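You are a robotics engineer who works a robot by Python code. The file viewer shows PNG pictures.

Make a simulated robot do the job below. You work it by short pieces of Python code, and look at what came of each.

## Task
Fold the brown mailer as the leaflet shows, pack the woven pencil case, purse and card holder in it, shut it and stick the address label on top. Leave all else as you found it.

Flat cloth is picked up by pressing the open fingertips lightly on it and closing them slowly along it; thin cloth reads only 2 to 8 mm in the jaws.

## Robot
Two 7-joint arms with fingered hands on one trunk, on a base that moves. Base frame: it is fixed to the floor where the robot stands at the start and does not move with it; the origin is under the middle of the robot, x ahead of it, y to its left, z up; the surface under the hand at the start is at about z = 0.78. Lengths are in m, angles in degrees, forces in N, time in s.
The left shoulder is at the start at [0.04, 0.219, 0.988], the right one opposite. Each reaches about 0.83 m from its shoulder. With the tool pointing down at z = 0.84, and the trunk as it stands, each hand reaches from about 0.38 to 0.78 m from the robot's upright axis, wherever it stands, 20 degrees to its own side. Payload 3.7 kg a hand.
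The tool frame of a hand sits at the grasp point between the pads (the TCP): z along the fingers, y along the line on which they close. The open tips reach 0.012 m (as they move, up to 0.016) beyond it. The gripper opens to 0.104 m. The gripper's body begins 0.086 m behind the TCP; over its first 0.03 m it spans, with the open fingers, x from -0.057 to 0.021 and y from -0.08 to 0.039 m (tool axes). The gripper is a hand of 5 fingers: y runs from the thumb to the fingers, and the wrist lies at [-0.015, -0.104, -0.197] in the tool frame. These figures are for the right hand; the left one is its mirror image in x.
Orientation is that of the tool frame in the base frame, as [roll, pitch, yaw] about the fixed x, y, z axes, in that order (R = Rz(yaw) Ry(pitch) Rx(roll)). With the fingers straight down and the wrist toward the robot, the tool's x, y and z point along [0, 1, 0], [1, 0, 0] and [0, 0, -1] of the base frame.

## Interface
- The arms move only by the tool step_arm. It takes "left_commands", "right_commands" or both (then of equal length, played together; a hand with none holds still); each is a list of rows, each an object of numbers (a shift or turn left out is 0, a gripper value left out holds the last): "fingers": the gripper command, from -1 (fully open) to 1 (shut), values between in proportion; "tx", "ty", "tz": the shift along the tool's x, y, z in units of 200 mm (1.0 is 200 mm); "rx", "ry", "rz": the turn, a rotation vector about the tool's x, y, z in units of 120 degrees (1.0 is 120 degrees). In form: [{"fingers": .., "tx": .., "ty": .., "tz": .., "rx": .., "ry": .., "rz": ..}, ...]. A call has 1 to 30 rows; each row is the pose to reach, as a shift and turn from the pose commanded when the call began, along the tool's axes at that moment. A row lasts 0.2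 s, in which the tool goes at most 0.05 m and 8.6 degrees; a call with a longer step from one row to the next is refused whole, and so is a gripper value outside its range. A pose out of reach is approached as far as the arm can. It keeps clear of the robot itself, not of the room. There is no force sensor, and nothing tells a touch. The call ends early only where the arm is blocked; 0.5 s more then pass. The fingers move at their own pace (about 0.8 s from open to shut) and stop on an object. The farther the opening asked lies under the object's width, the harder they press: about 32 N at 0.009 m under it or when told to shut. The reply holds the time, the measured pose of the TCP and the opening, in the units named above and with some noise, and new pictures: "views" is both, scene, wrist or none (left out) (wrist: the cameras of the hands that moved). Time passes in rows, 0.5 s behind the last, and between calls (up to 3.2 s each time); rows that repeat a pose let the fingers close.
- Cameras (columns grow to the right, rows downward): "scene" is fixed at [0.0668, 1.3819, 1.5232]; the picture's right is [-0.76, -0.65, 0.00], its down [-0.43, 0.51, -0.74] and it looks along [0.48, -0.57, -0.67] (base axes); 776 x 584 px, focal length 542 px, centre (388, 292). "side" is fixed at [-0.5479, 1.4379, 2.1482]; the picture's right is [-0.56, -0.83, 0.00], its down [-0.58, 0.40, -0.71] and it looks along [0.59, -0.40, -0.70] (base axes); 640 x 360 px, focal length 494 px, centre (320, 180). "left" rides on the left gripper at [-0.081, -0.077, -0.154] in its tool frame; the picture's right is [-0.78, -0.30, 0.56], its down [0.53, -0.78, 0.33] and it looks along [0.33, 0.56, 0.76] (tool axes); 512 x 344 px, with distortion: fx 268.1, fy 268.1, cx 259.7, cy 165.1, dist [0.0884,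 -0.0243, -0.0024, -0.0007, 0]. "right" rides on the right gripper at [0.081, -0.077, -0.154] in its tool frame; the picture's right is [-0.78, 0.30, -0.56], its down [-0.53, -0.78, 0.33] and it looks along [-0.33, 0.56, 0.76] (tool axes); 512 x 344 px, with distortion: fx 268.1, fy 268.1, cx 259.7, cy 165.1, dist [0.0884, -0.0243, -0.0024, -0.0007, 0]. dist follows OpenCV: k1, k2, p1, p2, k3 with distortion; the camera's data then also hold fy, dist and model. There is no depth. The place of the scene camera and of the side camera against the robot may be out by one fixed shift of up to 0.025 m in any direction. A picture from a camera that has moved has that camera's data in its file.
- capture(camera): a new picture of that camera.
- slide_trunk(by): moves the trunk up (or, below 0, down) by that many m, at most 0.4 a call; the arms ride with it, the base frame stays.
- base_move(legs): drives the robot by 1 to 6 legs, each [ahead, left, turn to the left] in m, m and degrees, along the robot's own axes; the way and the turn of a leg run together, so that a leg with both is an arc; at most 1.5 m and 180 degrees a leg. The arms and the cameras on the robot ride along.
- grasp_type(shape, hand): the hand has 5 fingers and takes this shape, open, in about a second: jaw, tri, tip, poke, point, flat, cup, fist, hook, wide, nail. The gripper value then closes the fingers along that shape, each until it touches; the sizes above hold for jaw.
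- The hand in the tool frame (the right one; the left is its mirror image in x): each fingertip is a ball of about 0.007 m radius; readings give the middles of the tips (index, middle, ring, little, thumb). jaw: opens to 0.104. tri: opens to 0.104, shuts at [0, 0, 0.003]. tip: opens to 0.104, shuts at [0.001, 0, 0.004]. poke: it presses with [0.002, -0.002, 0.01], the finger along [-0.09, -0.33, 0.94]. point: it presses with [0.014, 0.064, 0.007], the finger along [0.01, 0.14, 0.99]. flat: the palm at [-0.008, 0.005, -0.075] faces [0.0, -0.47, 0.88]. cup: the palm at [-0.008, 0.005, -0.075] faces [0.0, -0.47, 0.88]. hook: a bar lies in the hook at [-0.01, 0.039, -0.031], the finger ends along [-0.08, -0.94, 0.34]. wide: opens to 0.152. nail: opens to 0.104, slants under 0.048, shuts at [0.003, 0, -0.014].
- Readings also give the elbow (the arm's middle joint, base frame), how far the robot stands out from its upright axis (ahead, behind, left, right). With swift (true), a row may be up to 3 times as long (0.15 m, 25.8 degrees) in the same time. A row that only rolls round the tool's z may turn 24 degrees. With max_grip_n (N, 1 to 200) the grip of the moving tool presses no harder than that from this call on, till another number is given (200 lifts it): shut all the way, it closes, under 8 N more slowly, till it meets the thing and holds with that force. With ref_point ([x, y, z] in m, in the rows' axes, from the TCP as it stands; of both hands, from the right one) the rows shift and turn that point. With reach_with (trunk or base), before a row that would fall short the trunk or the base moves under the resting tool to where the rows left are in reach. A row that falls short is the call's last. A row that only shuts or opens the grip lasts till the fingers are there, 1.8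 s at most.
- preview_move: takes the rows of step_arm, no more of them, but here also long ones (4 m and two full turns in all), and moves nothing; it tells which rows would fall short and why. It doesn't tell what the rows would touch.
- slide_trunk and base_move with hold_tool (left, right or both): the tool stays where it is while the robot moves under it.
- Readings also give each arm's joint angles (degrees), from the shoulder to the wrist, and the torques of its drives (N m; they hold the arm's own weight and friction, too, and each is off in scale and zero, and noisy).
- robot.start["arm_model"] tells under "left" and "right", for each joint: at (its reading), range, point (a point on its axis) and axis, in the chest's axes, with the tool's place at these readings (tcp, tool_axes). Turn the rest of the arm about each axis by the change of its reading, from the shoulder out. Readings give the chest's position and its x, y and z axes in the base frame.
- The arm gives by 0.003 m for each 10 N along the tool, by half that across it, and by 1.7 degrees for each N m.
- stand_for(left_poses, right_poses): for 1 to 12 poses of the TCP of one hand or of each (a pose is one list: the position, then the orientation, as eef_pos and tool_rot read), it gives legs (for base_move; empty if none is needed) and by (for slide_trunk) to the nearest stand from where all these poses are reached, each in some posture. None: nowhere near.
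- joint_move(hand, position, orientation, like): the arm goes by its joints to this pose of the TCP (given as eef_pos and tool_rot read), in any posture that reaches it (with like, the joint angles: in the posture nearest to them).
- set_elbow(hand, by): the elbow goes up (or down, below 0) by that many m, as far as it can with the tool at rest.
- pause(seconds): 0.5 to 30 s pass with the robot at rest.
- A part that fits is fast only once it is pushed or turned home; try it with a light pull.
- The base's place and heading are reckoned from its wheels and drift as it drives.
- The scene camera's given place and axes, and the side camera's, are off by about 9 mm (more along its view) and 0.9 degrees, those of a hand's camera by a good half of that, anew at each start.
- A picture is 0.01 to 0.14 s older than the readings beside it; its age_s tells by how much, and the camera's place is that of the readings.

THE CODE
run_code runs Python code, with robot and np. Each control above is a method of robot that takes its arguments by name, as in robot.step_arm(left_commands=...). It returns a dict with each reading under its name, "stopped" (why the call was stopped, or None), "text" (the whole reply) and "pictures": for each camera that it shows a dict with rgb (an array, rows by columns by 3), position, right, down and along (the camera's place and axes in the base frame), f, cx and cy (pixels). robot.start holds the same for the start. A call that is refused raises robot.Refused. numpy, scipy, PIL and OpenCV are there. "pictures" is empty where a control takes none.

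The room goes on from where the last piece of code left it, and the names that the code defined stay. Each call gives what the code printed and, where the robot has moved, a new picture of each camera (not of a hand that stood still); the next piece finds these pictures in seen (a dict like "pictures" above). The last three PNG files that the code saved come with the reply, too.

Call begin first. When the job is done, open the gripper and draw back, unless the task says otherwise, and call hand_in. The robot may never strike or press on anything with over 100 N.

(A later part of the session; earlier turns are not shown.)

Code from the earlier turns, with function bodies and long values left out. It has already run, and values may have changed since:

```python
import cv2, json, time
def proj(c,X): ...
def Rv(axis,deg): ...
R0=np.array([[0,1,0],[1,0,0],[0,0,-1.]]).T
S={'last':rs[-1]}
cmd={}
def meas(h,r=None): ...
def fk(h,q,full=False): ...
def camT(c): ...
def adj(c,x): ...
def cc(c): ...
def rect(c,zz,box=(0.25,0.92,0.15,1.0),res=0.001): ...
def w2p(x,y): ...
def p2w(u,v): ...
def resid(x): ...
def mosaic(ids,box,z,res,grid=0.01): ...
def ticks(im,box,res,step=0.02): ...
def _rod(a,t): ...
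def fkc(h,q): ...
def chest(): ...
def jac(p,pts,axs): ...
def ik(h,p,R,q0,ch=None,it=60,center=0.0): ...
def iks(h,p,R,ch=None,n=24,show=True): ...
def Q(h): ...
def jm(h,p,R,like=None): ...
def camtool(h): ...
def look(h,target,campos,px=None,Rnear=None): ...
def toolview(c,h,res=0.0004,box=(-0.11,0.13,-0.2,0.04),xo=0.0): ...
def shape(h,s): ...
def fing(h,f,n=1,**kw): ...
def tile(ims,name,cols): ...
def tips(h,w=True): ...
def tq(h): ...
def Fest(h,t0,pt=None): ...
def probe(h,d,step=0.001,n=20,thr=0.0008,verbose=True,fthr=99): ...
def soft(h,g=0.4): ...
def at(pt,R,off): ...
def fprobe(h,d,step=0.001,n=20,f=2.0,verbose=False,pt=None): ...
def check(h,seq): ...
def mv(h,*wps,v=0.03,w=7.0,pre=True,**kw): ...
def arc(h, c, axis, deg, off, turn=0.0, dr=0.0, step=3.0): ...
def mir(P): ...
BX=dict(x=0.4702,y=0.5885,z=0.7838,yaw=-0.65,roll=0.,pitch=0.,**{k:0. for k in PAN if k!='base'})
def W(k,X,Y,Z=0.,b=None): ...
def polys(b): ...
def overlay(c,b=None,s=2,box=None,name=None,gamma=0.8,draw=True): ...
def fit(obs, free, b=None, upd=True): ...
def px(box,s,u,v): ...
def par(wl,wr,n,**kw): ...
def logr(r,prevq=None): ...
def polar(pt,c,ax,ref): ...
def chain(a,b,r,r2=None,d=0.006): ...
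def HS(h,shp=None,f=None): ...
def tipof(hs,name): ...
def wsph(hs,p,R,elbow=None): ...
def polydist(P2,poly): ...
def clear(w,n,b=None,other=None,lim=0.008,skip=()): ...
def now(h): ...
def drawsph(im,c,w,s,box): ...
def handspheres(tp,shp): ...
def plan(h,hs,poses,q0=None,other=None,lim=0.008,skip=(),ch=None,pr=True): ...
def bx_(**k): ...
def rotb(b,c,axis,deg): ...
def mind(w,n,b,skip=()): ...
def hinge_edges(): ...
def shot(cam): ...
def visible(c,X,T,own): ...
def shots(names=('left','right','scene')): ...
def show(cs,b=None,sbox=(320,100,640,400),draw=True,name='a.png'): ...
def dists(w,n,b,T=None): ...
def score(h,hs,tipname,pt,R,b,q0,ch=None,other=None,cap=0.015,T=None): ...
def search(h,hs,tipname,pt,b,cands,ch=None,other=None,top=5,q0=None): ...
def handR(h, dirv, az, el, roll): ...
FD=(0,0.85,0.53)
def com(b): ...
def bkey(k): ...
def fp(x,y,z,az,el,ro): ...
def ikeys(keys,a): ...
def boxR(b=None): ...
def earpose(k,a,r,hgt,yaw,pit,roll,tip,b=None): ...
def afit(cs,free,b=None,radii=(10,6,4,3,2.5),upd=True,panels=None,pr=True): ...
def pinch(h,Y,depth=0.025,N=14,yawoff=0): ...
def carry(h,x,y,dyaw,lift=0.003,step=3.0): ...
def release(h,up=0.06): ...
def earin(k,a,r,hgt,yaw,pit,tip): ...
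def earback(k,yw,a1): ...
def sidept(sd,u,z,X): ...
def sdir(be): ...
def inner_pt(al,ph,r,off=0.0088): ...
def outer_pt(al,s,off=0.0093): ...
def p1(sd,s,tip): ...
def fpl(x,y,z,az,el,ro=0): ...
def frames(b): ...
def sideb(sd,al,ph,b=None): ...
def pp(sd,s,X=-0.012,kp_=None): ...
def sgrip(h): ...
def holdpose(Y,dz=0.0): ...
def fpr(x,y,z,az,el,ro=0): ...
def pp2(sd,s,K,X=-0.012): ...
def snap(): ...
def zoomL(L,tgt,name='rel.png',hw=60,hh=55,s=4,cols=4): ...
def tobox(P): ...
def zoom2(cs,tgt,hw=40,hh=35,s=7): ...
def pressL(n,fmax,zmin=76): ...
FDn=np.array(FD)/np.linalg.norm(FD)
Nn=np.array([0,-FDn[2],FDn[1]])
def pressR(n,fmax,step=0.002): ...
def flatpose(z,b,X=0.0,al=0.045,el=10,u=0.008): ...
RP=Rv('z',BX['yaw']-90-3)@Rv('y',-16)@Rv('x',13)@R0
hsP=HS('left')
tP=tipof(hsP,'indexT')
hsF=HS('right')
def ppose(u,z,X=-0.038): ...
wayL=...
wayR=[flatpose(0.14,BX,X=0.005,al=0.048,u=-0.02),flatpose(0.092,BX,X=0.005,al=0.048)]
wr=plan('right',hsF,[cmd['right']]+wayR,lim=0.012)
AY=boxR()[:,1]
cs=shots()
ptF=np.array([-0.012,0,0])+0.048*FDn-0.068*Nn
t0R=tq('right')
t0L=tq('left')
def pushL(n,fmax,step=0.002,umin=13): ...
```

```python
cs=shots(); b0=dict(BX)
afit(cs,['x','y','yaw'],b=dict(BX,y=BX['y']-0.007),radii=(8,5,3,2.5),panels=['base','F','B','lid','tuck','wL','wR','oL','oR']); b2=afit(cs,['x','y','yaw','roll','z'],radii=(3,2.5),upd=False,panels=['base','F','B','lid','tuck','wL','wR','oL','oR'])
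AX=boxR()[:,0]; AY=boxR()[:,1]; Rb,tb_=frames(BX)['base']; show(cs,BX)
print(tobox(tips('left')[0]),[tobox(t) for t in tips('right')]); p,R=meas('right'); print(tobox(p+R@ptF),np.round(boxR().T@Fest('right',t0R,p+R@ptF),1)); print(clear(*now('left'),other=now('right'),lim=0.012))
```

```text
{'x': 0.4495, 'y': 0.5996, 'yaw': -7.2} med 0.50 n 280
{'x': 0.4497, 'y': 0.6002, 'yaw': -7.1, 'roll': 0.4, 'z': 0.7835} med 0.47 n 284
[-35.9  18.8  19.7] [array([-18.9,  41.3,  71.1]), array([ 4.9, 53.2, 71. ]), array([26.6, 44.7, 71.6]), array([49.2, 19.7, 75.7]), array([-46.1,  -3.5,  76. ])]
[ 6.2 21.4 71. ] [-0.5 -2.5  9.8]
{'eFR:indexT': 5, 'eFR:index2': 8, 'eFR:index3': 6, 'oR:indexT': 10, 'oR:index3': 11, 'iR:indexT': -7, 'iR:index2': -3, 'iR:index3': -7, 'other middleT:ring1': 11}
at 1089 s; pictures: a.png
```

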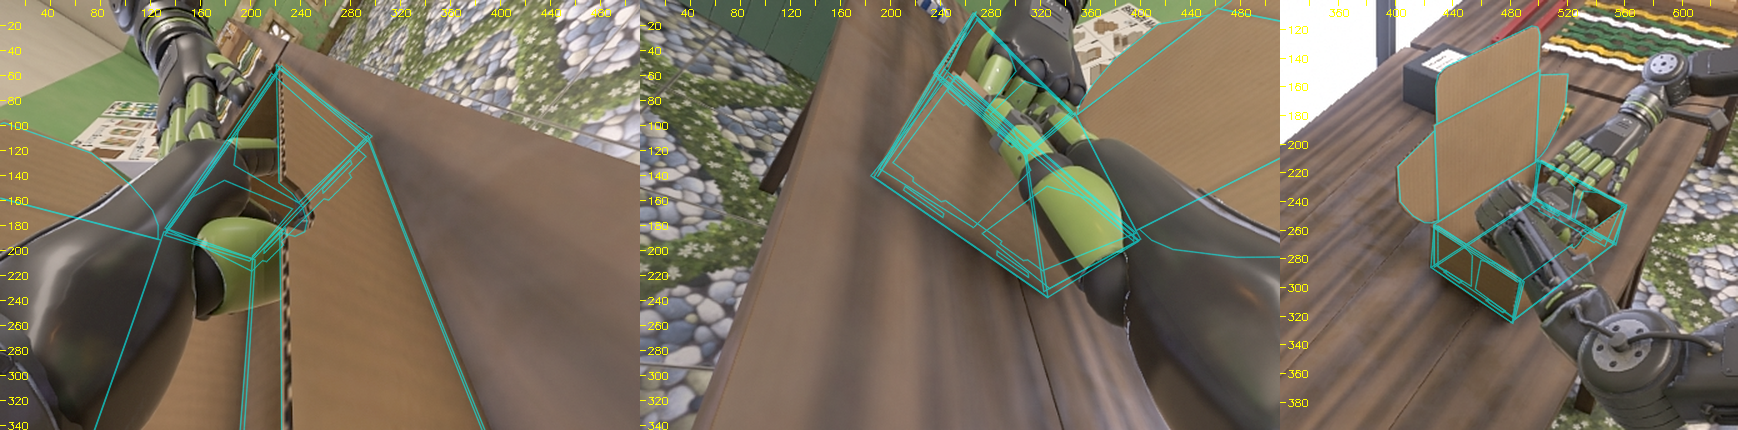

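```python
mv('left',(cmd['left'][0]+0.012*AY,None),v=0.006,quiet=True)
pm,Rm=meas('right'); mv('right',(pm+[0,0,0.004],cmd['right'][1]),(pm+[0,0,0.022],cmd['right'][1]),v=0.008,quiet=True)
cs=shots(); afit(cs,['x','y','yaw'],radii=(5,3,2.5),panels=['base','F','B','lid','tuck','wL','wR','oL','oR']); AX=boxR()[:,0]; AY=boxR()[:,1]; Rb,tb_=frames(BX)['base']
RF=handR('right',FD,BX['yaw']+90,4,-9); ptF=np.array([-0.012,0,0])+0.040*FDn-0.068*Nn
def fp2(z,u=0.008): return at(W('base',0.005,-(0.1175-u),z),RF,ptF),RF
plan('right',hsF,[fp2(0.092,0.003),fp2(0.079,0.003),fp2(0.079,0.008)],other=now('left'),lim=0.004)
mv('right',fp2(0.095,0.003),v=0.01,w=4); soft('right'); mv('right',fp2(0.088,0.003),v=0.005,quiet=True); mv('right',(cmd['right'][0]+[0,0,-0.001],None),quiet=True); t0R=tq('right')
pressR(8,2.5,step=0.0015); print([tobox(t) for t in tips('right')])
```

```text
{'x': 0.4525, 'y': 0.5986, 'yaw': -8.2} med 0.53 n 289
0 [0.433 0.44  0.81 ] ik ok m45 [42, 30, -34, 59, 107, -70, -92] {}
1 [0.433 0.44  0.797] ik ok m41 [40, 26, -27, 57, 101, -74, -94] {'sR:littleT': 0, 'sR:index2': 2, 'sR:little3': 3, 'iR:littleT': 2, 'iR:index2': 2, 'iR:index3': 4, 'other index1:indexT': 21}
2 [0.434 0.445 0.797] ik ok m41 [40, 25, -26, 57, 99, -74, -93] {'oR:thumbT': 1, 'sR:thumbT': 2, 'sR:littleT': 2, 'sR:index2': 3, 'sR:little3': 2, 'iR:littleT': 2, 'iR:index2': 3, 'iR:little3': 4, 'other index1:indexT': 19}
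right pos [0.4347 0.4395 0.8123] rot [152.1   8.9 172.6] err mm [ 1.3 -1.  -0.4] deg 0.2 w 0.0961 q [59, 39, -75, 59, 143, -57, -104]
[-0.2 -1.1  0.3] [ 5.1  3.4 86.3] [0.084  0.0882 0.0911 0.0941 0.0811]
[ 0.3 -0.3 -0.4] [ 6.8  4.3 83.6] [0.0813 0.0855 0.0884 0.0914 0.0784]
[-0.2 -1.2  0.3] [ 5.1  3.7 81.6] [0.0793 0.0835 0.0864 0.0894 0.0764]
[ 0.4 -0.5 -0.2] [ 4.8  3.3 80.3] [0.078  0.0822 0.0851 0.0881 0.0751]
[ 0.4 -0.5 -0.4] [ 6.6  2.8 78.6] [0.0763 0.0805 0.0834 0.0863 0.0734]
[ 0.  -0.6 -0.1] [ 5.1  3.  77.5] [0.0752 0.0794 0.0823 0.0853 0.0723]
[-0.1 -1.   1.8] [ 6.1  2.6 77.2] [0.0761 0.0793 0.0821 0.0849 0.072 ]
[ 0.2 -1.   3.6] [ 6.4  2.9 77. ] [0.0785 0.0792 0.082  0.0848 0.0717]
[array([-18.6,  31.8,  78.7]), array([ 5. , 42.6, 79.4]), array([26.5, 33.7, 82.2]), array([48.7,  8.2, 85. ]), array([-44.1, -14.4,  71.9])]
at 1099 s; pictures: scene, right, left, side
```

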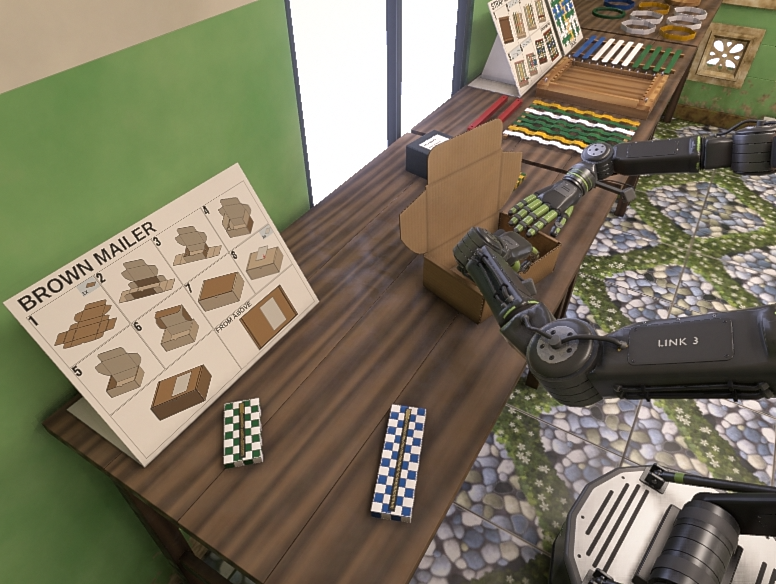

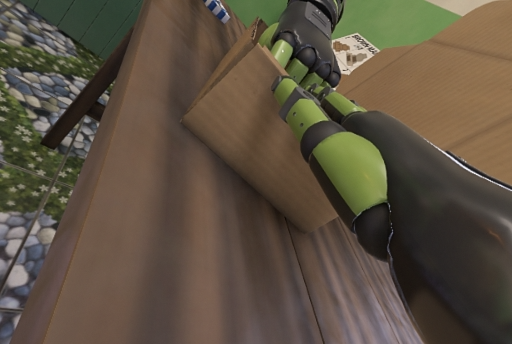

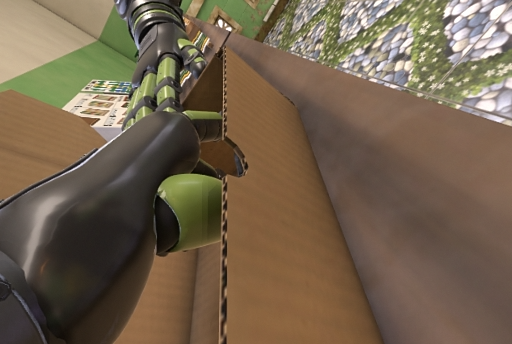

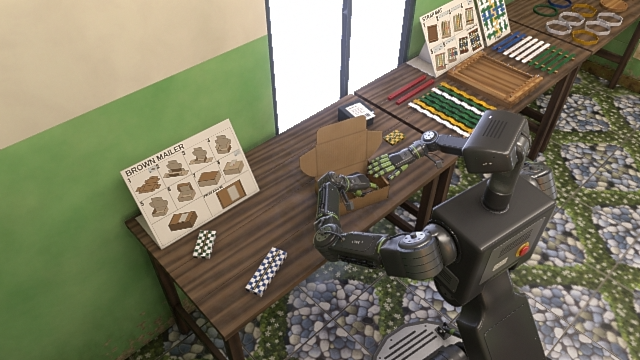

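```python
mv('left',(cmd['left'][0]-0.001*AY,None),quiet=True); t0L=tq('left'); print(tobox(tips('left')[0]))
pushL(16,7,umin=6)
cs=shots(); afit(cs,['x','y','yaw'],b=dict(BX,y=BX['y']-0.005),radii=(8,5,3,2.5),panels=['base','F','B','lid','tuck','wL','wR','oL','oR']); b2=afit(cs,['x','y','yaw','roll','z'],radii=(3,2.5),upd=False,panels=['base','F','B','lid','tuck','wL','wR','oL','oR'])
AX=boxR()[:,0]; AY=boxR()[:,1]; Rb,tb_=frames(BX)['base']; show(cs,BX)
print(tobox(tips('left')[0]),[tobox(t) for t in tips('right')]); p,R=meas('right'); print(tobox(p+R@ptF),np.round(boxR().T@Fest('right',t0R,p+R@ptF),1)); print(clear(*now('left'),other=now('right'),lim=0.003))
```

```text
[-40.4  25.6  17.1]
L [-0.3 -0.2  0.2] [-37.4  23.2  17.3] [-14.3  62.5   0.1]
L [ 0.3 -0.9 -0.4] [-38.8  21.2  17.1] [-14.3  62.5   0.1]
L [-0.4  0.6  1.1] [-39.5  19.8  17.9] [-14.3  62.5   0.1]
L [-0.2  0.9  0.3] [-37.6  20.5  17.7] [-14.1  61.2  -0.1]
L [-0.5  1.5 -0. ] [-39.2  17.8  18.3] [-14.1  61.2  -0.1]
L [0.1 2.  0.2] [-38.   15.7  20.7] [-13.3  61.8   0.4]
L [-0.3  1.   0.4] [-37.6  10.7  18. ] [-13.7  63.4   0.2]
L [-0.1  2.3  0.9] [-38.2   8.7  18.4] [-13.7  63.4   0.2]
L [-0.3  2.6  1.1] [-38.4   9.   19. ] [-13.9  62.1   0.2]
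L [-0.4  2.3  0.3] [-38.5   8.5  18.9] [-14.   60.9   0. ]
L [-0.4  3.9  1. ] [-38.5   8.2  19.1] [-14.   60.9   0. ]
L [-0.3  4.2 -0.1] [-38.8   6.   18.6] [-14.   60.9   0. ]
L [-0.8  5.9  0.1] [-38.4   5.2  18. ] [-14.   60.9   0. ]
{'x': 0.4461, 'y': 0.5887, 'yaw': -6.3} med 0.50 n 273
{'x': 0.4459, 'y': 0.5889, 'yaw': -6.3, 'roll': 0.0, 'z': 0.7847} med 0.51 n 273
[-37.1  17.1  18. ] [array([-17.4,  40.1,  74.2]), array([ 6.2, 51.1, 79. ]), array([27.3, 41.4, 81.7]), array([48.6, 15.1, 84.3]), array([-47.6,  -5. ,  70.1])]
[ 6.2 11.3 76.3] [-0.7 -6.8  1.5]
{'iR:indexT': -7, 'iR:index2': -5, 'iR:index3': -7, 'other middleT:ring1': 11}
at 1108 s; pictures: scene, right, left, side, a.png
```

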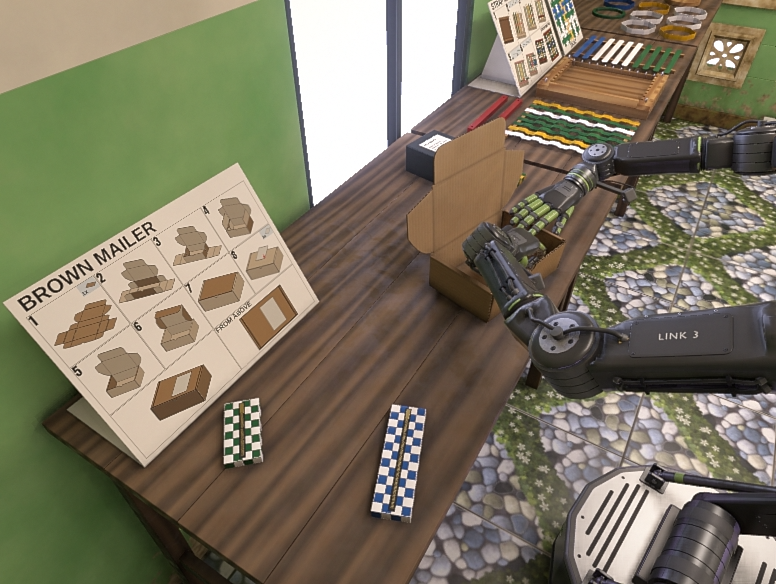

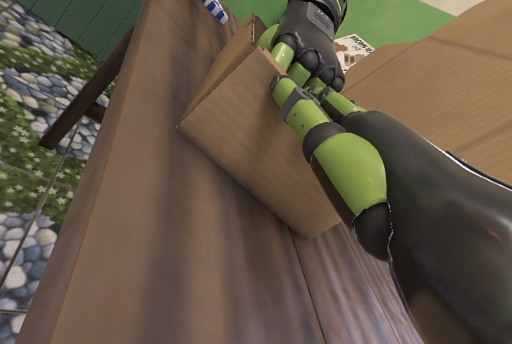

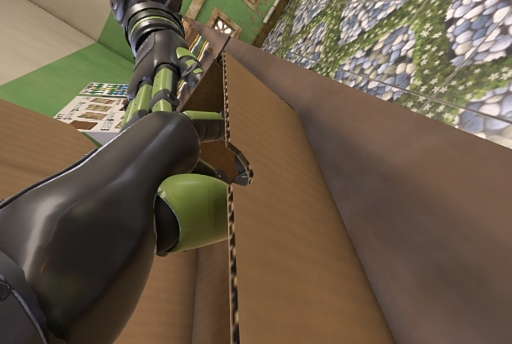

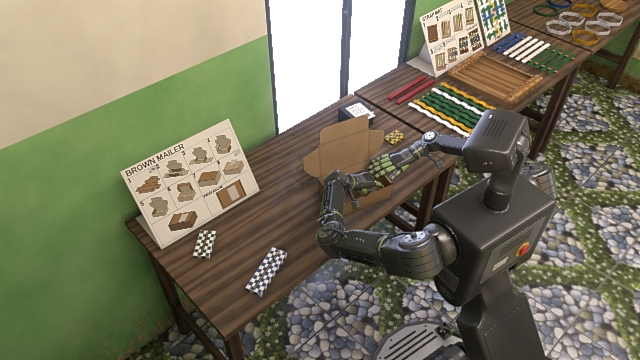

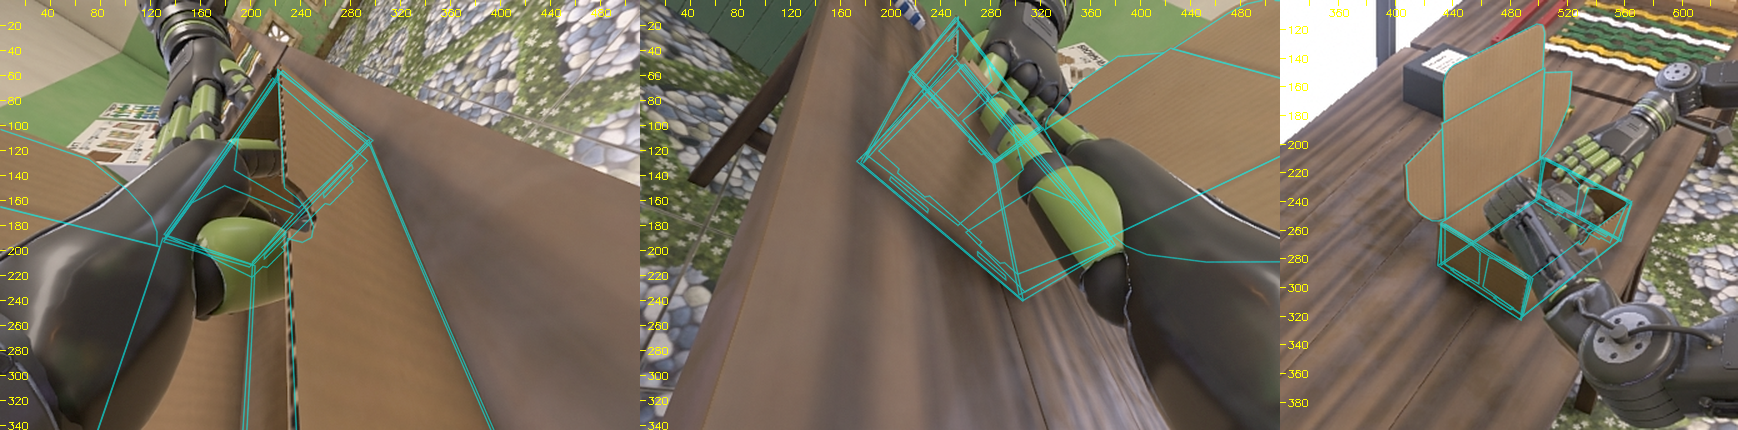

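```python
def both():
    p,R=meas('right'); P=p+R@ptF; FR=boxR().T@Fest('right',t0R,P); FL=boxR().T@Fest('left',t0L,tips('left')[0])
    print('R',np.round(FR,1),tobox(P),np.round((tips('right')[:,2]-0.784)*1000,1),'L',np.round(FL,1),tobox(tips('left')[0])); return FR,FL
for i in range(22):
    mv('right',(cmd['right'][0]+[0,0,-0.002],None),quiet=True); FR,FL=both()
    if FL[1]<4.5: mv('left',(cmd['left'][0]-0.0015*AY,None),quiet=True)
    if FR[2]>28 or FL[1]>14: break
```

```text
R [-1.3 -7.9  2.8] [ 7.2 12.  75.6] [73.3 78.1 80.8 83.4 70.6] L [-0.1  6.1 -0.8] [-35.4  16.   18.4]
R [-1.8 -7.8  4.8] [ 4.6 11.5 75.4] [74.7 78.1 80.8 83.3 69.9] L [ 0.4  5.6 -1.5] [-36.6  16.5  17. ]
R [-2.  -7.4  7.3] [ 7.1 10.  74.7] [75.5 77.5 80.1 82.4 69.2] L [ 0.5  6.9 -1. ] [-36.8  18.8  16.8]
R [-2.5 -7.8  9.7] [ 7.1  9.9 74.4] [77.3 77.4 80.  82.1 68.8] L [ 0.7  6.5 -1.7] [-36.9  18.8  17.7]
R [-2.9 -8.  10. ] [ 6.2 10.3 72.8] [71.8 75.9 78.4 80.5 68.5] L [ 0.9  6.3 -1.8] [-37.4  17.6  17.9]
R [-2.1 -7.7 12.8] [ 7.5 10.3 73. ] [71.8 76.2 78.7 80.7 67.8] L [ 1.2  6.1 -1.9] [-37.4  17.6  17.9]
R [-2.7 -8.1 14.8] [ 7.4 10.4 73. ] [73.2 76.3 78.8 80.7 66.5] L [ 1.1  6.2 -1.7] [-37.4  17.6  17.9]
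R [-2.6 -8.6 16.8] [ 7.5 10.2 73.8] [77.6 77.4 79.9 81.7 66.9] L [ 1.5  5.6 -3.2] [-38.4  18.7  16.1]
R [-3.1 -9.  18.3] [ 6.1 11.  71.9] [75.4 75.7 78.1 79.7 66.6] L [ 1.3  6.6 -2.8] [-37.5  17.3  15. ]
R [-2.2 -8.1 21. ] [ 5.7 10.3 71.2] [72.3 75.2 77.5 79.1 65.1] L [ 1.   6.8 -2.2] [-39.2  16.   16.3]
R [-2.8 -7.7 24.4] [ 8.3 11.  73. ] [76.5 77.  79.3 80.7 66.3] L [ 1.5  5.6 -3. ] [-37.4  16.8  18.5]
R [-3.  -7.9 26.4] [ 6.9 11.7 72.2] [72.9 76.4 78.7 80.  67.2] L [ 1.7  5.  -2.7] [-37.5  15.7  18.5]
R [-3.1 -6.8 28. ] [ 7.4 11.9 72. ] [74.7 76.2 78.5 79.7 66.6] L [ 1.6  5.7 -2.7] [-38.   16.7  17.1]
R [-2.3 -8.2 30. ] [ 7.2 11.9 72. ] [73.6 76.4 78.6 79.7 65.2] L [ 1.3  6.6 -2.6] [-37.9  17.   15.1]
at 1118 s; pictures: scene, right, left, side
```

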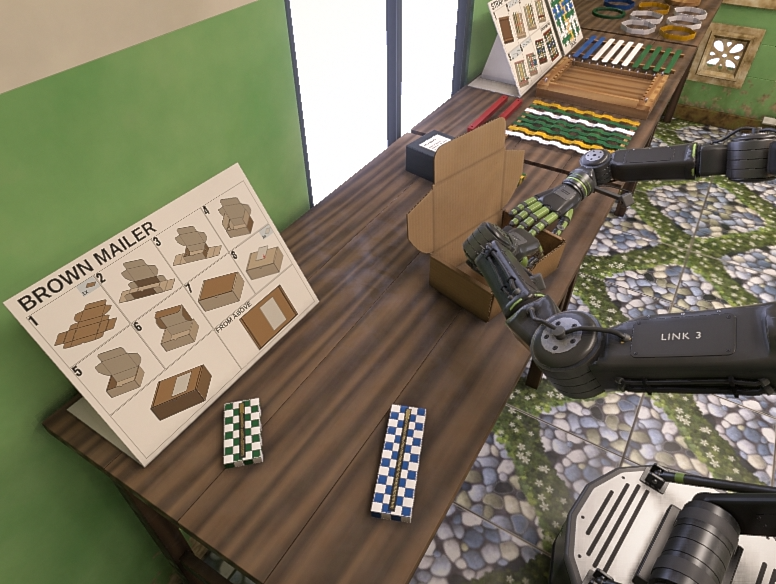

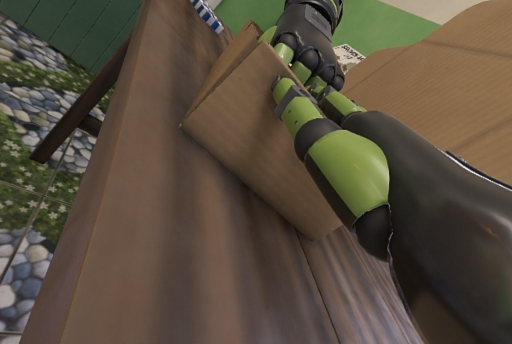

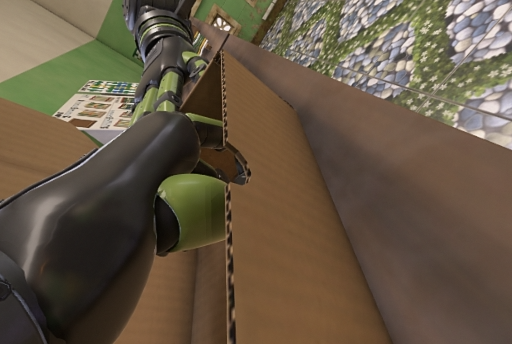

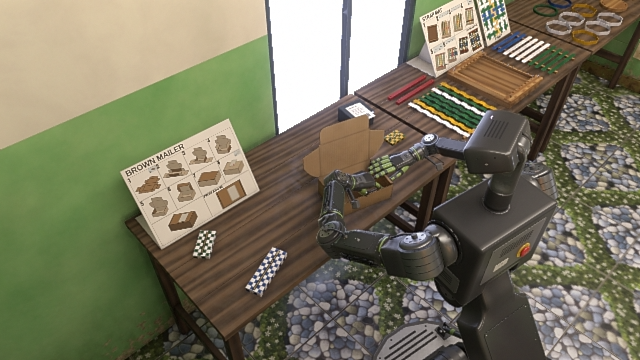

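```python
p,R=meas('right'); print('el now',np.degrees(np.arcsin(-(R@FDn)[2])))
for i in range(4):
    p,R=cmd['right']; P=p+R@ptF; R2=Rv(-AX,2.5)@R if (Rv(-AX,2.5)@R@FDn)[2]<(R@FDn)[2] else Rv(AX,2.5)@R
    mv('right',(at(P,R2,ptF),R2),quiet=True); FR,FL=both()
    if FR[2]>40: break
p,R=meas('right'); print('el now',np.degrees(np.arcsin(-(R@FDn)[2])))
for i in range(4):
    mv('left',(cmd['left'][0]-0.0015*AY,None),quiet=True); FR,FL=both()
    if FL[1]>10: break
S['last']=robot.pause(seconds=2.0); both()
mv('left',(cmd['left'][0]+0.025*AY+[0,0,0.003],None),v=0.008,quiet=True)
mv('left',ppose(0.075,0.07),ppose(0.085,0.14,X=-0.035),v=0.02)
cs=shots(); zoomL(cs[:1],W('base',0,-0.109,0.02),hw=90,hh=70,s=7,cols=1)
```

```text
el now 0.43998152221226755
R [-3.4 -6.7 29.7] [ 7.7 11.2 72. ] [71.5 74.8 77.3 79.5 65.8] L [ 1.3  5.2 -2.8] [-39.2  16.3  20.8]
R [-3.8 -5.9 28.7] [ 7.4 12.2 70.8] [67.1 71.9 74.9 78.2 65.3] L [ 0.7  4.9 -1.9] [-39.7  14.7  19.8]
R [-4.1 -6.8 28.7] [ 6.6 11.5 70.9] [69.9 70.4 73.7 78.1 65.9] L [-0.1  6.  -0.5] [-39.6  18.4  18.2]
R [-4.7 -7.8 28.4] [ 7.2 11.8 70.8] [63.5 68.5 72.4 78.  66.5] L [ 0.   6.3 -0.6] [-39.5  16.7  19.9]
el now 10.12287692850325
R [-3.9 -7.9 27.1] [ 6.7 12.2 69.8] [61.9 67.3 71.2 77.  66.8] L [-1.2  7.9  1.2] [-39.1  16.2  20.7]
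R [-4.  -8.5 27.2] [ 6.8 11.9 70.1] [67.5 67.8 71.7 77.4 67.1] L [-1.2  9.6  2.1] [-41.2  16.3  21.2]
R [-3.6 -9.4 27.5] [ 6.5 11.9 70.5] [67.9 68.3 72.2 78.  66.1] L [-1.6 10.7  1.6] [-40.5  16.4  19.8]
R [-4.  -9.3 27.6] [ 7.7 12.3 70.2] [68.  68.  71.9 77.7 66.3] L [-2.  11.6  0.9] [-38.4  15.8  21. ]
left pos [0.431  0.6183 0.9095] rot [163.9 -12.6  -5.3] err mm [-0.3  0.7 -0. ] deg 0.3 w 0.0 q [66, 27, -63, 71, 108, -62, -72]
Traceback (most recent call last):
  File "code40", line 63, in now
    def now(h): return wsph(HS(h),*meas(h),elbow=np.array(S['last'][h+'_elbow']))
                            ~~^^^
  File "code40", line 36, in HS
    s,n=handspheres(tp,shp)
        ~~~~~~~~~~~^^^^^^^^
  File "code41", line 4, in handspheres
    s,n=_hs(tp,shp); k=n!='cam'; c=np.array([(-0.087,-0.087,-0.168,0.022)]+chain((-0.087,-0.087,-0.168),(0.0,-0.08,-0.165),0.005))
        ~~~^^^^^^^^
  File "code40", line 12, in handspheres
    L=FL[i]*np.array([0.52,0.30,0.18]); d=tp[i]-MCP[i]; D=np.hypot(d[1],d[2]); k=2.0 if (shp=='nail' and i==0) else 0.7
      ~~^^^
IndexError: index 3 is out of bounds for axis 0 with size 3
at 1130 s; pictures: scene, right, left, side
```

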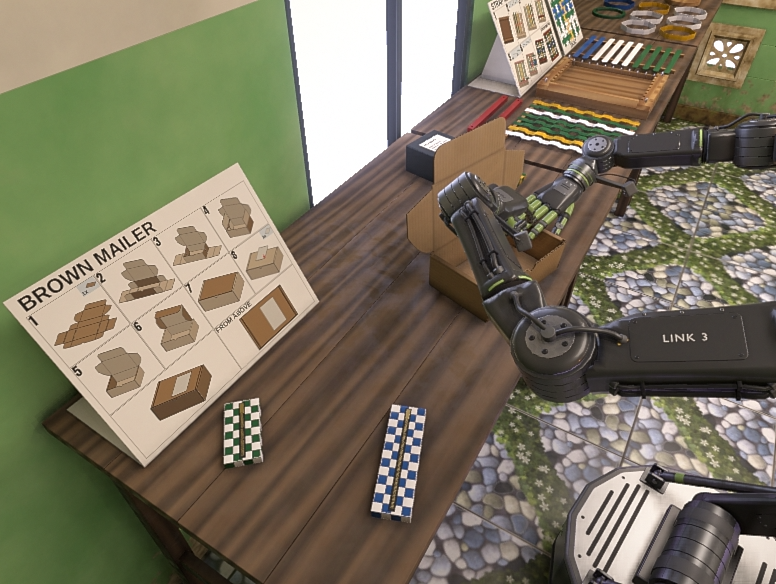

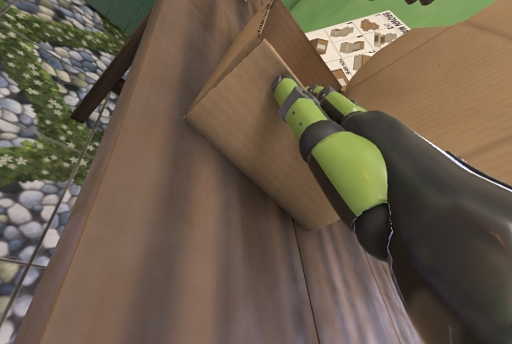

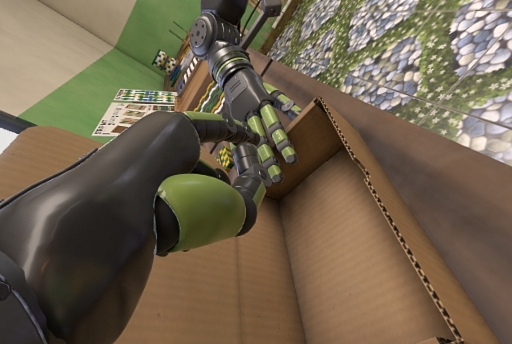

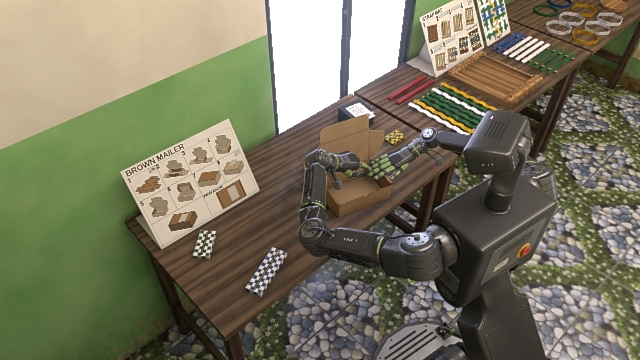

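```python
import linecache
src=linecache.getlines('code40'); 
for l in src:
    if 'FL=' in l and not l.startswith(' '): print(l); exec([x for x in l.split(';') if x.strip().startswith('FL=')][0].strip())
print(FL)
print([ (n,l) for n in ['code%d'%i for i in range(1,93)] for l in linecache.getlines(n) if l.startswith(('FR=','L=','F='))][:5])
cs=shots(); L=[cs[0]]
p,R=cmd['right']; pm=meas('right')[0]; Rm=meas('right')[1]
mv('right',(pm+[0,0,0.003],Rm),v=0.004,w=1.5,quiet=True); mv('right',(pm+[0,0,0.02],Rm),v=0.008,quiet=True); L.append(shot('left'))
mv('right',(pm+[0,0,0.05]-0.05*AY,Rm),v=0.02); S['last']=robot.pause(seconds=1.0)
cs=shots(); L.append(cs[0]); afit(cs,['x','y','yaw','oR','pR'],b=dict(BX,pR=176,dR=0),radii=(8,5,3,2.5)); show(cs,BX)
zoomL(L,W('base',0,-0.109,0.03),hw=60,hh=65,s=5,cols=3)
```

```text
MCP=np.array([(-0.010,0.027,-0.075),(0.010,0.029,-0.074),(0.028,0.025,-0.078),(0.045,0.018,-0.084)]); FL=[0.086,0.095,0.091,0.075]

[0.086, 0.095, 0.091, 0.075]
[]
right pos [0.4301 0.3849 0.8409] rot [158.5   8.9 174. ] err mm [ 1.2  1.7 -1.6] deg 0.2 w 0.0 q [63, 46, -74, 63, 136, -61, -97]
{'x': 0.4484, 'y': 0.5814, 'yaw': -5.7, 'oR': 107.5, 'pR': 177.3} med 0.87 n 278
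at 1135 s; pictures: scene, right, side, a.png, rel.png
```

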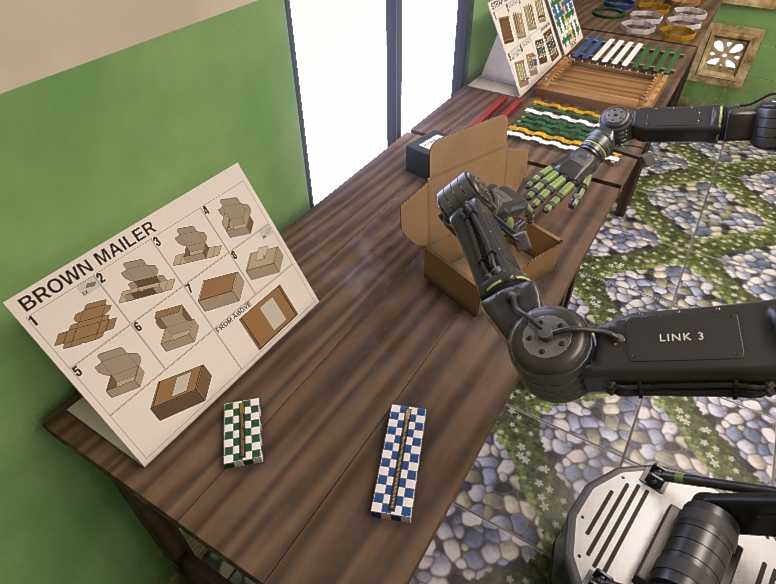

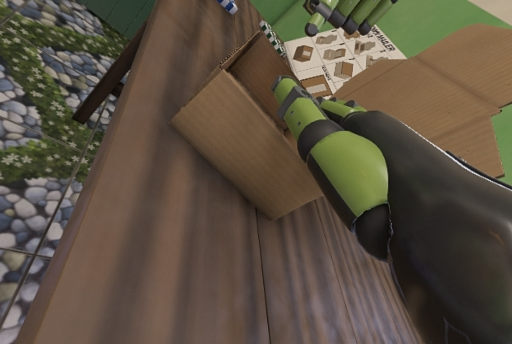

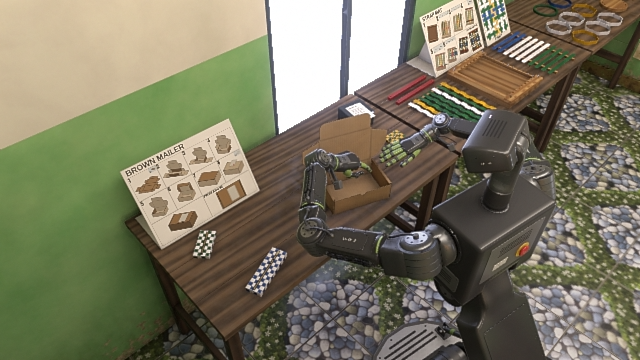

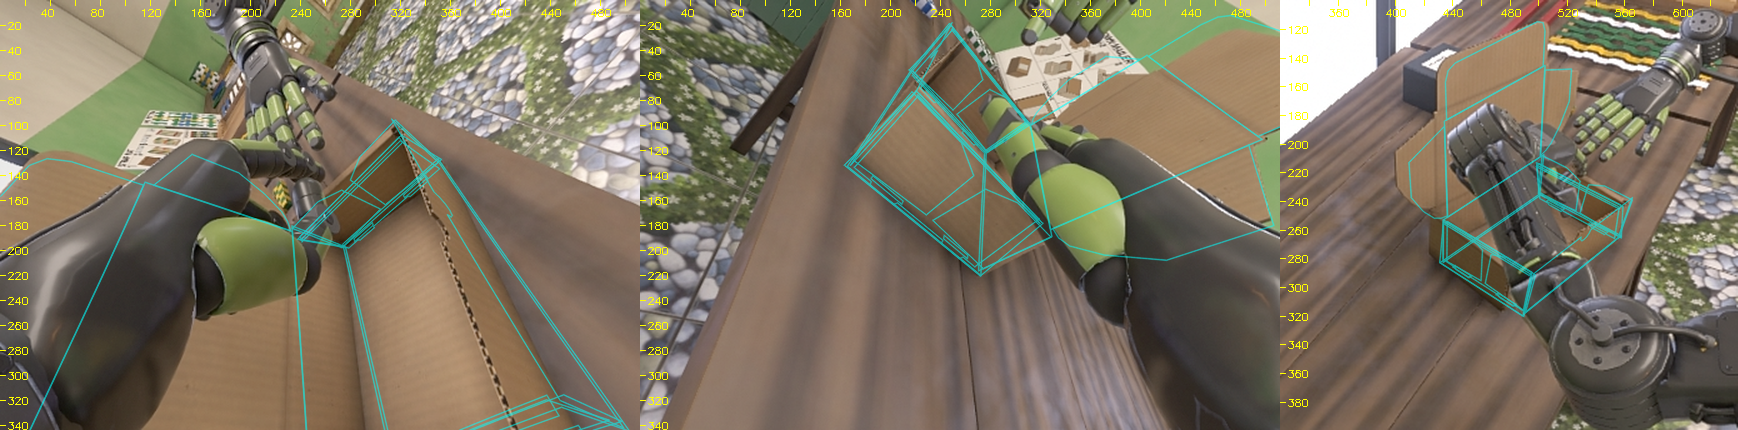

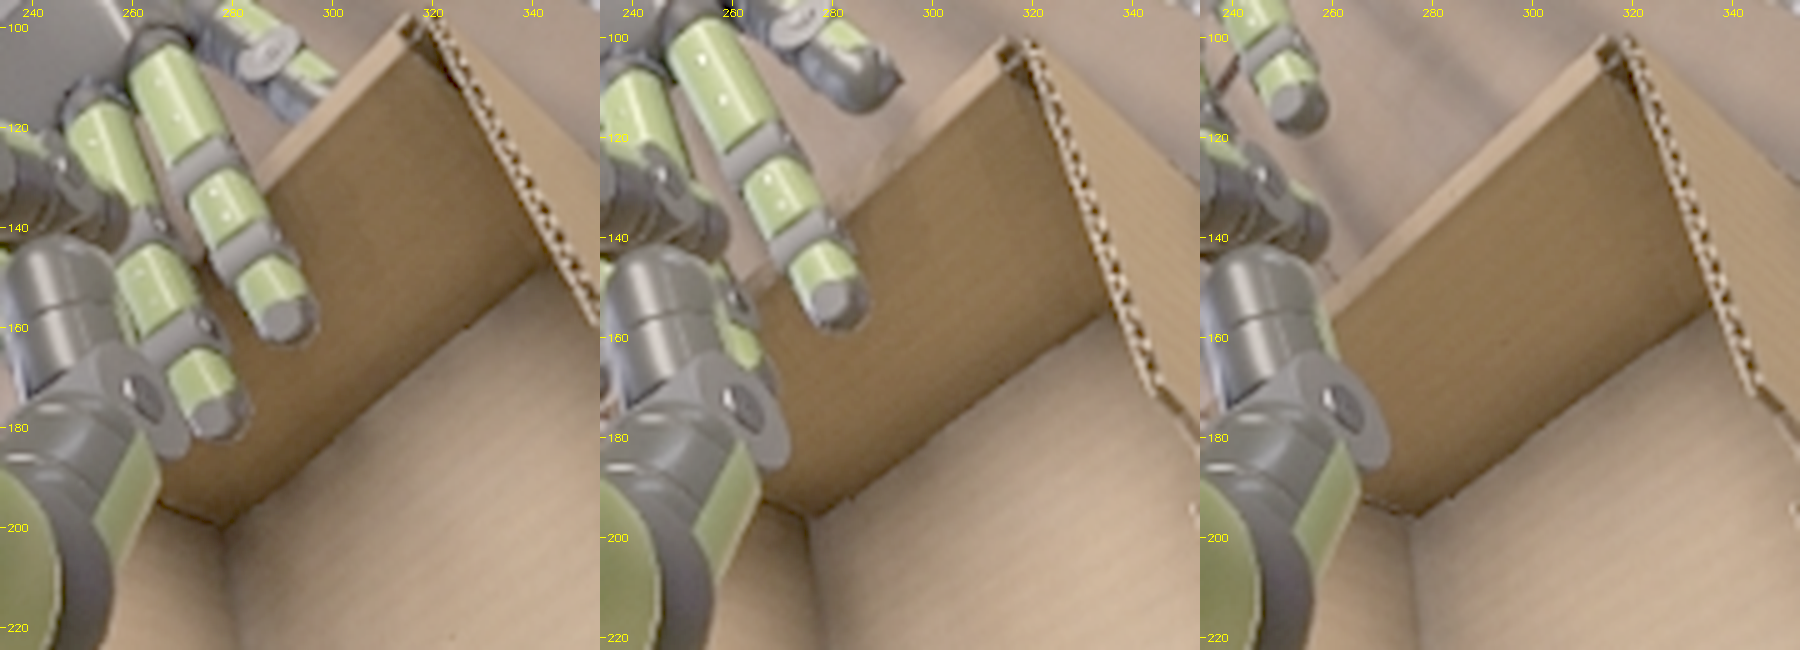

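```python
BX.update(oR=91,pR=179,dR=0,yaw=-13,x=0.459,y=0.583)
afit(cs,['x','y','yaw'],radii=(12,8,5,3),panels=['base','F','B','lid','tuck','wL','wR','oL','oR'])
AX=boxR()[:,0]; AY=boxR()[:,1]; Rb,tb_=frames(BX)['base']
mv('right',(cmd['right'][0]+[0,0,0.05],None),v=0.025,quiet=True); mv('right',([0.33,0.40,0.97],Rv('z',45)@R0),v=0.03); shape('right','jaw')
RL=Rv('z',BX['yaw']-20)@R0; pL=W('base',-0.075,0.075,0.135)
plan('left',HS('left'),[(cmd['left'][0]+[0,0,0.03],cmd['left'][1]),(pL,RL)],lim=0.015,other=now('right'))
mv('left',(cmd['left'][0]+[0,0,0.03],None),(pL,RL),v=0.025); shape('left','jaw')
cs=shots(); afit(cs,['x','y','yaw','F','B','lid'],radii=(6,4,3,2.5)); show(cs,BX); cA=cs[0]
zoomL(cs[:1],W('base',0,-0.109,0.03),hw=80,hh=65,s=7,cols=1)
```

```text
{'x': 0.4592, 'y': 0.5854, 'yaw': -11.8} med 0.50 n 342
right pos [0.3298 0.4017 0.9704] rot [179.8   0.4 135. ] err mm [-0.2  1.7  0.4] deg 0.4 w 0.0 q [95, 64, -94, 116, 87, -52, 8]
0 [0.431 0.618 0.94 ] ik ok m47 [63, 25, -54, 73, 101, -68, -68] {}
1 [0.401 0.674 0.919] ik ok m41 [68, 37, -69, 103, 56, -68, 32] {}
left pos [0.4009 0.6747 0.9183] rot [179.9  -0.2  58.3] err mm [-0.3  0.5 -0.5] deg 0.3 w 0.0 q [75, 38, -77, 103, 58, -65, 35]
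{'x': 0.4601, 'y': 0.585, 'yaw': -12.2, 'F': 85.9, 'B': 84.6, 'lid': 0.2} med 0.49 n 486
at 1144 s; pictures: scene, right, left, side, a.png, rel.png
```

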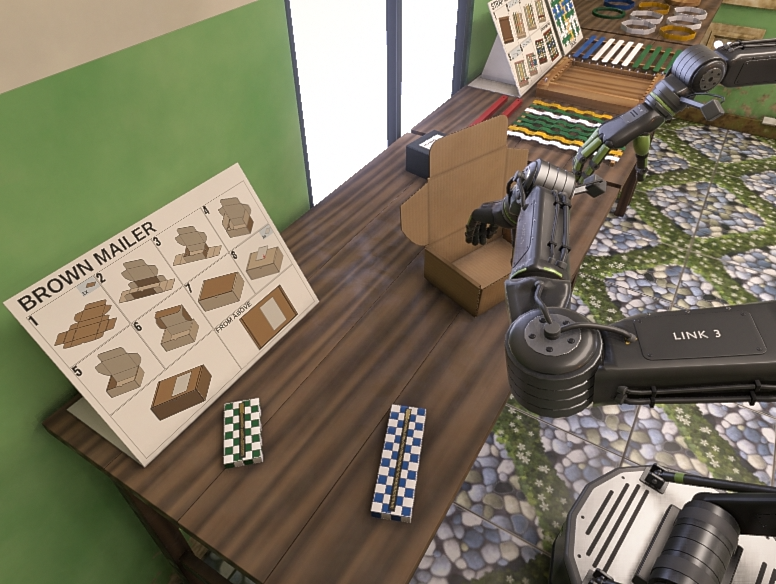

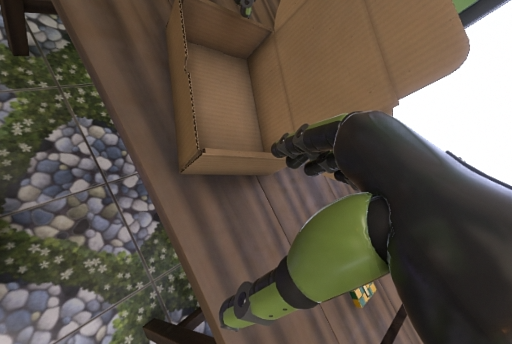

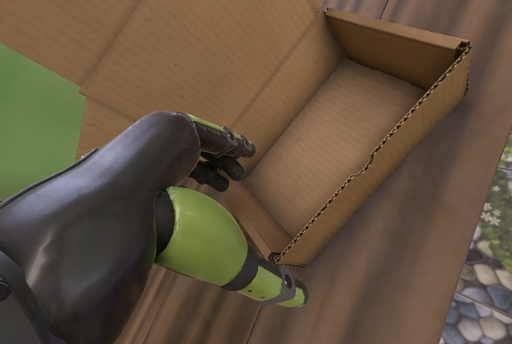

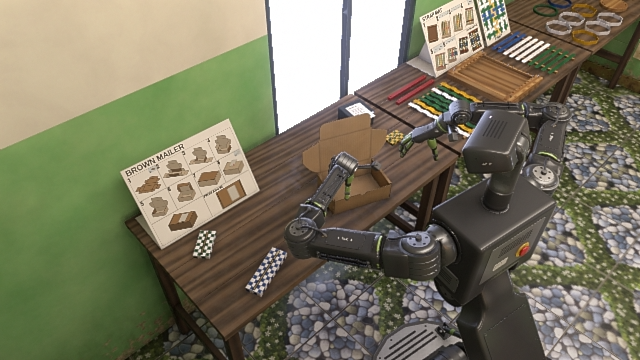

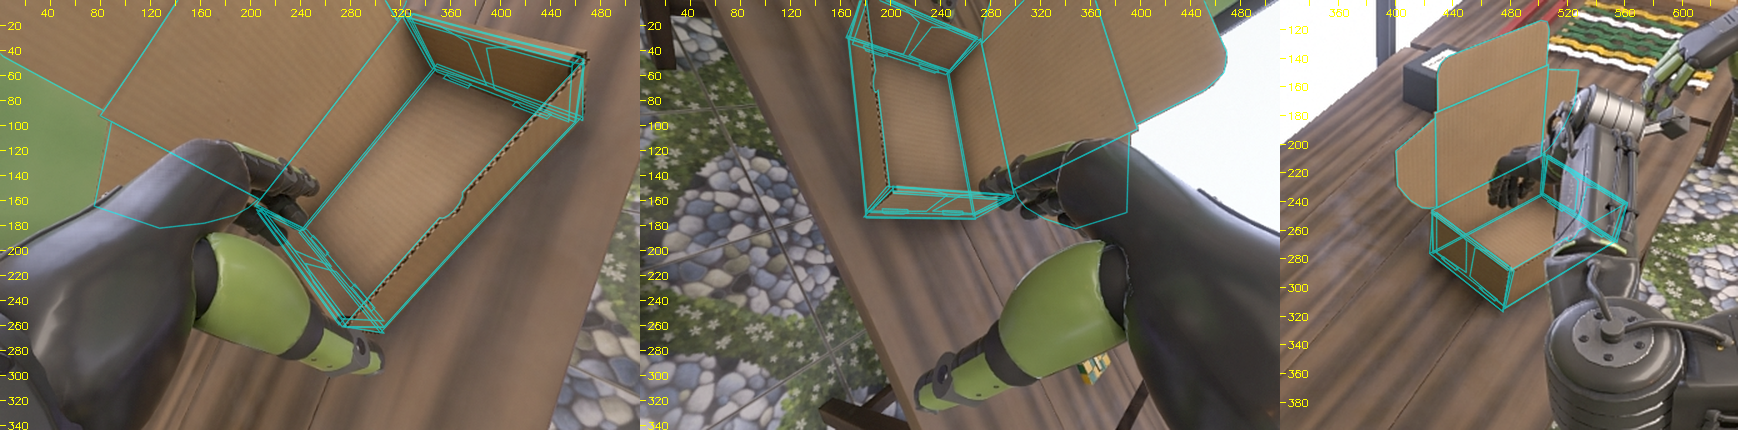

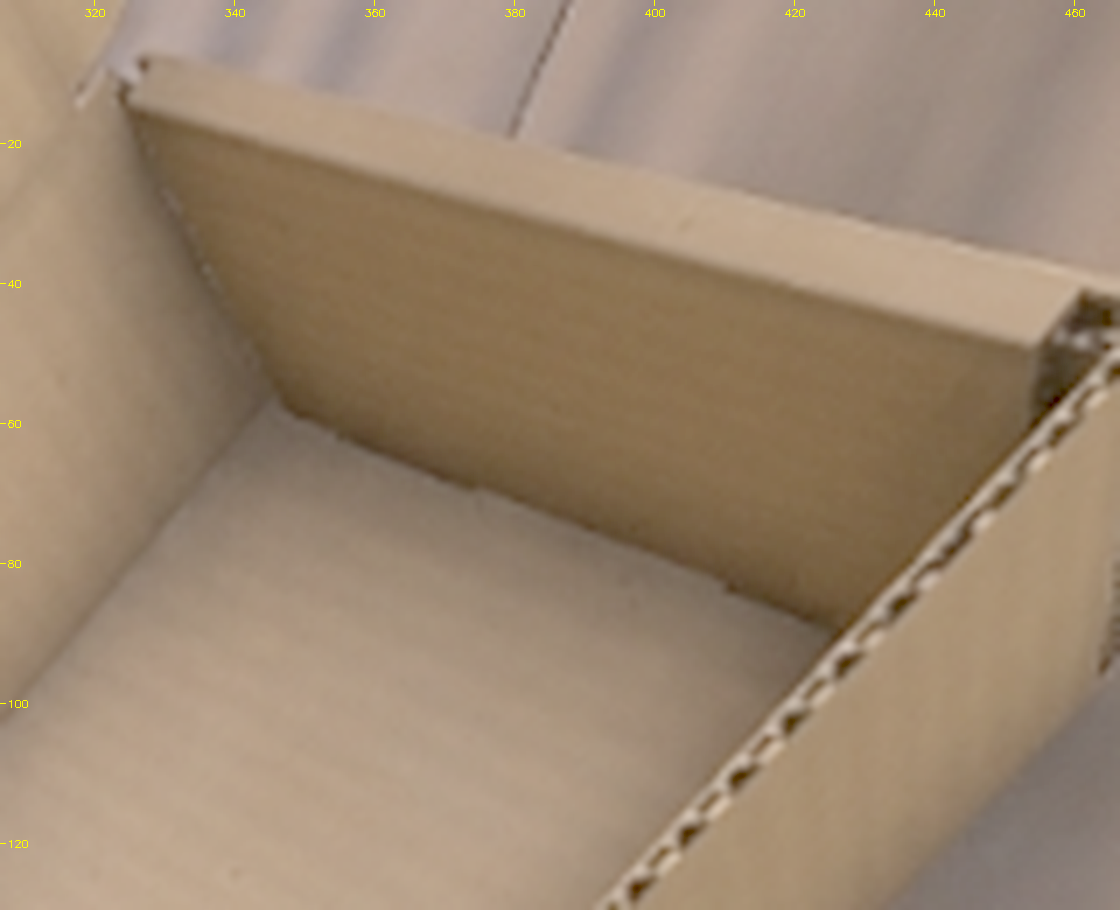

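```python
AX=boxR()[:,0]; AY=boxR()[:,1]; Rb,tb_=frames(BX)['base']; bA=dict(BX)
mv('left',([0.34,0.84,0.98],Rv('z',-45)@R0),v=0.035,quiet=True)
RRr=Rv('z',BX['yaw']+25)@R0; pR_=W('base',-0.075,-0.075,0.135)
plan('right',HS('right'),[(pR_,RRr)],lim=0.015,other=now('left'))
mv('right',(pR_,RRr),v=0.03)
cs=shots(); afit(cs,['x','y','yaw','F','B','lid'],radii=(6,4,3,2.5)); cB_=cs[1]
def footzoom(c,sg,b,s=7,hw=70,hh=45):
    u,v=proj(cc(c),W('base',0,sg*0.108,0.012,b)).astype(int); u=int(np.clip(u,hw,512-hw)); v=int(np.clip(v,hh,344-hh)); bx=(u-hw,v-hh,u+hw,v+hh)
    im=overlay(c,s=s,box=bx,draw=False,gamma=0.5)
    for X in (-0.0545,-0.0238,0.0238,0.0545):
        for Y in (0.1068,0.1112):
            a=((proj(cc(c),W('base',X,sg*Y,0,b))+0.5-bx[:2])*s).astype(int); cv2.circle(im,tuple(a.tolist()),2,(0,255,255),-1)
    return im
tile([footzoom(cA,-1,bA),footzoom(cB_,1,BX)],'z.png',2)
```

```text
0 [0.371 0.527 0.919] ik ok m33 [84, 34, -90, 111, 50, -73, 69] {}
right pos [0.3746 0.5292 0.9202] rot [-179.8    0.   102.8] err mm [3.7 1.7 1.4] deg 0.2 w 0.0954 q [90, 34, -97, 110, 52, -68, 72]
{'x': 0.4595, 'y': 0.5853, 'yaw': -12.1, 'F': 85.9, 'B': 84.8, 'lid': -0.1} med 0.49 n 464
at 1150 s; pictures: scene, right, left, side, z.png
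```

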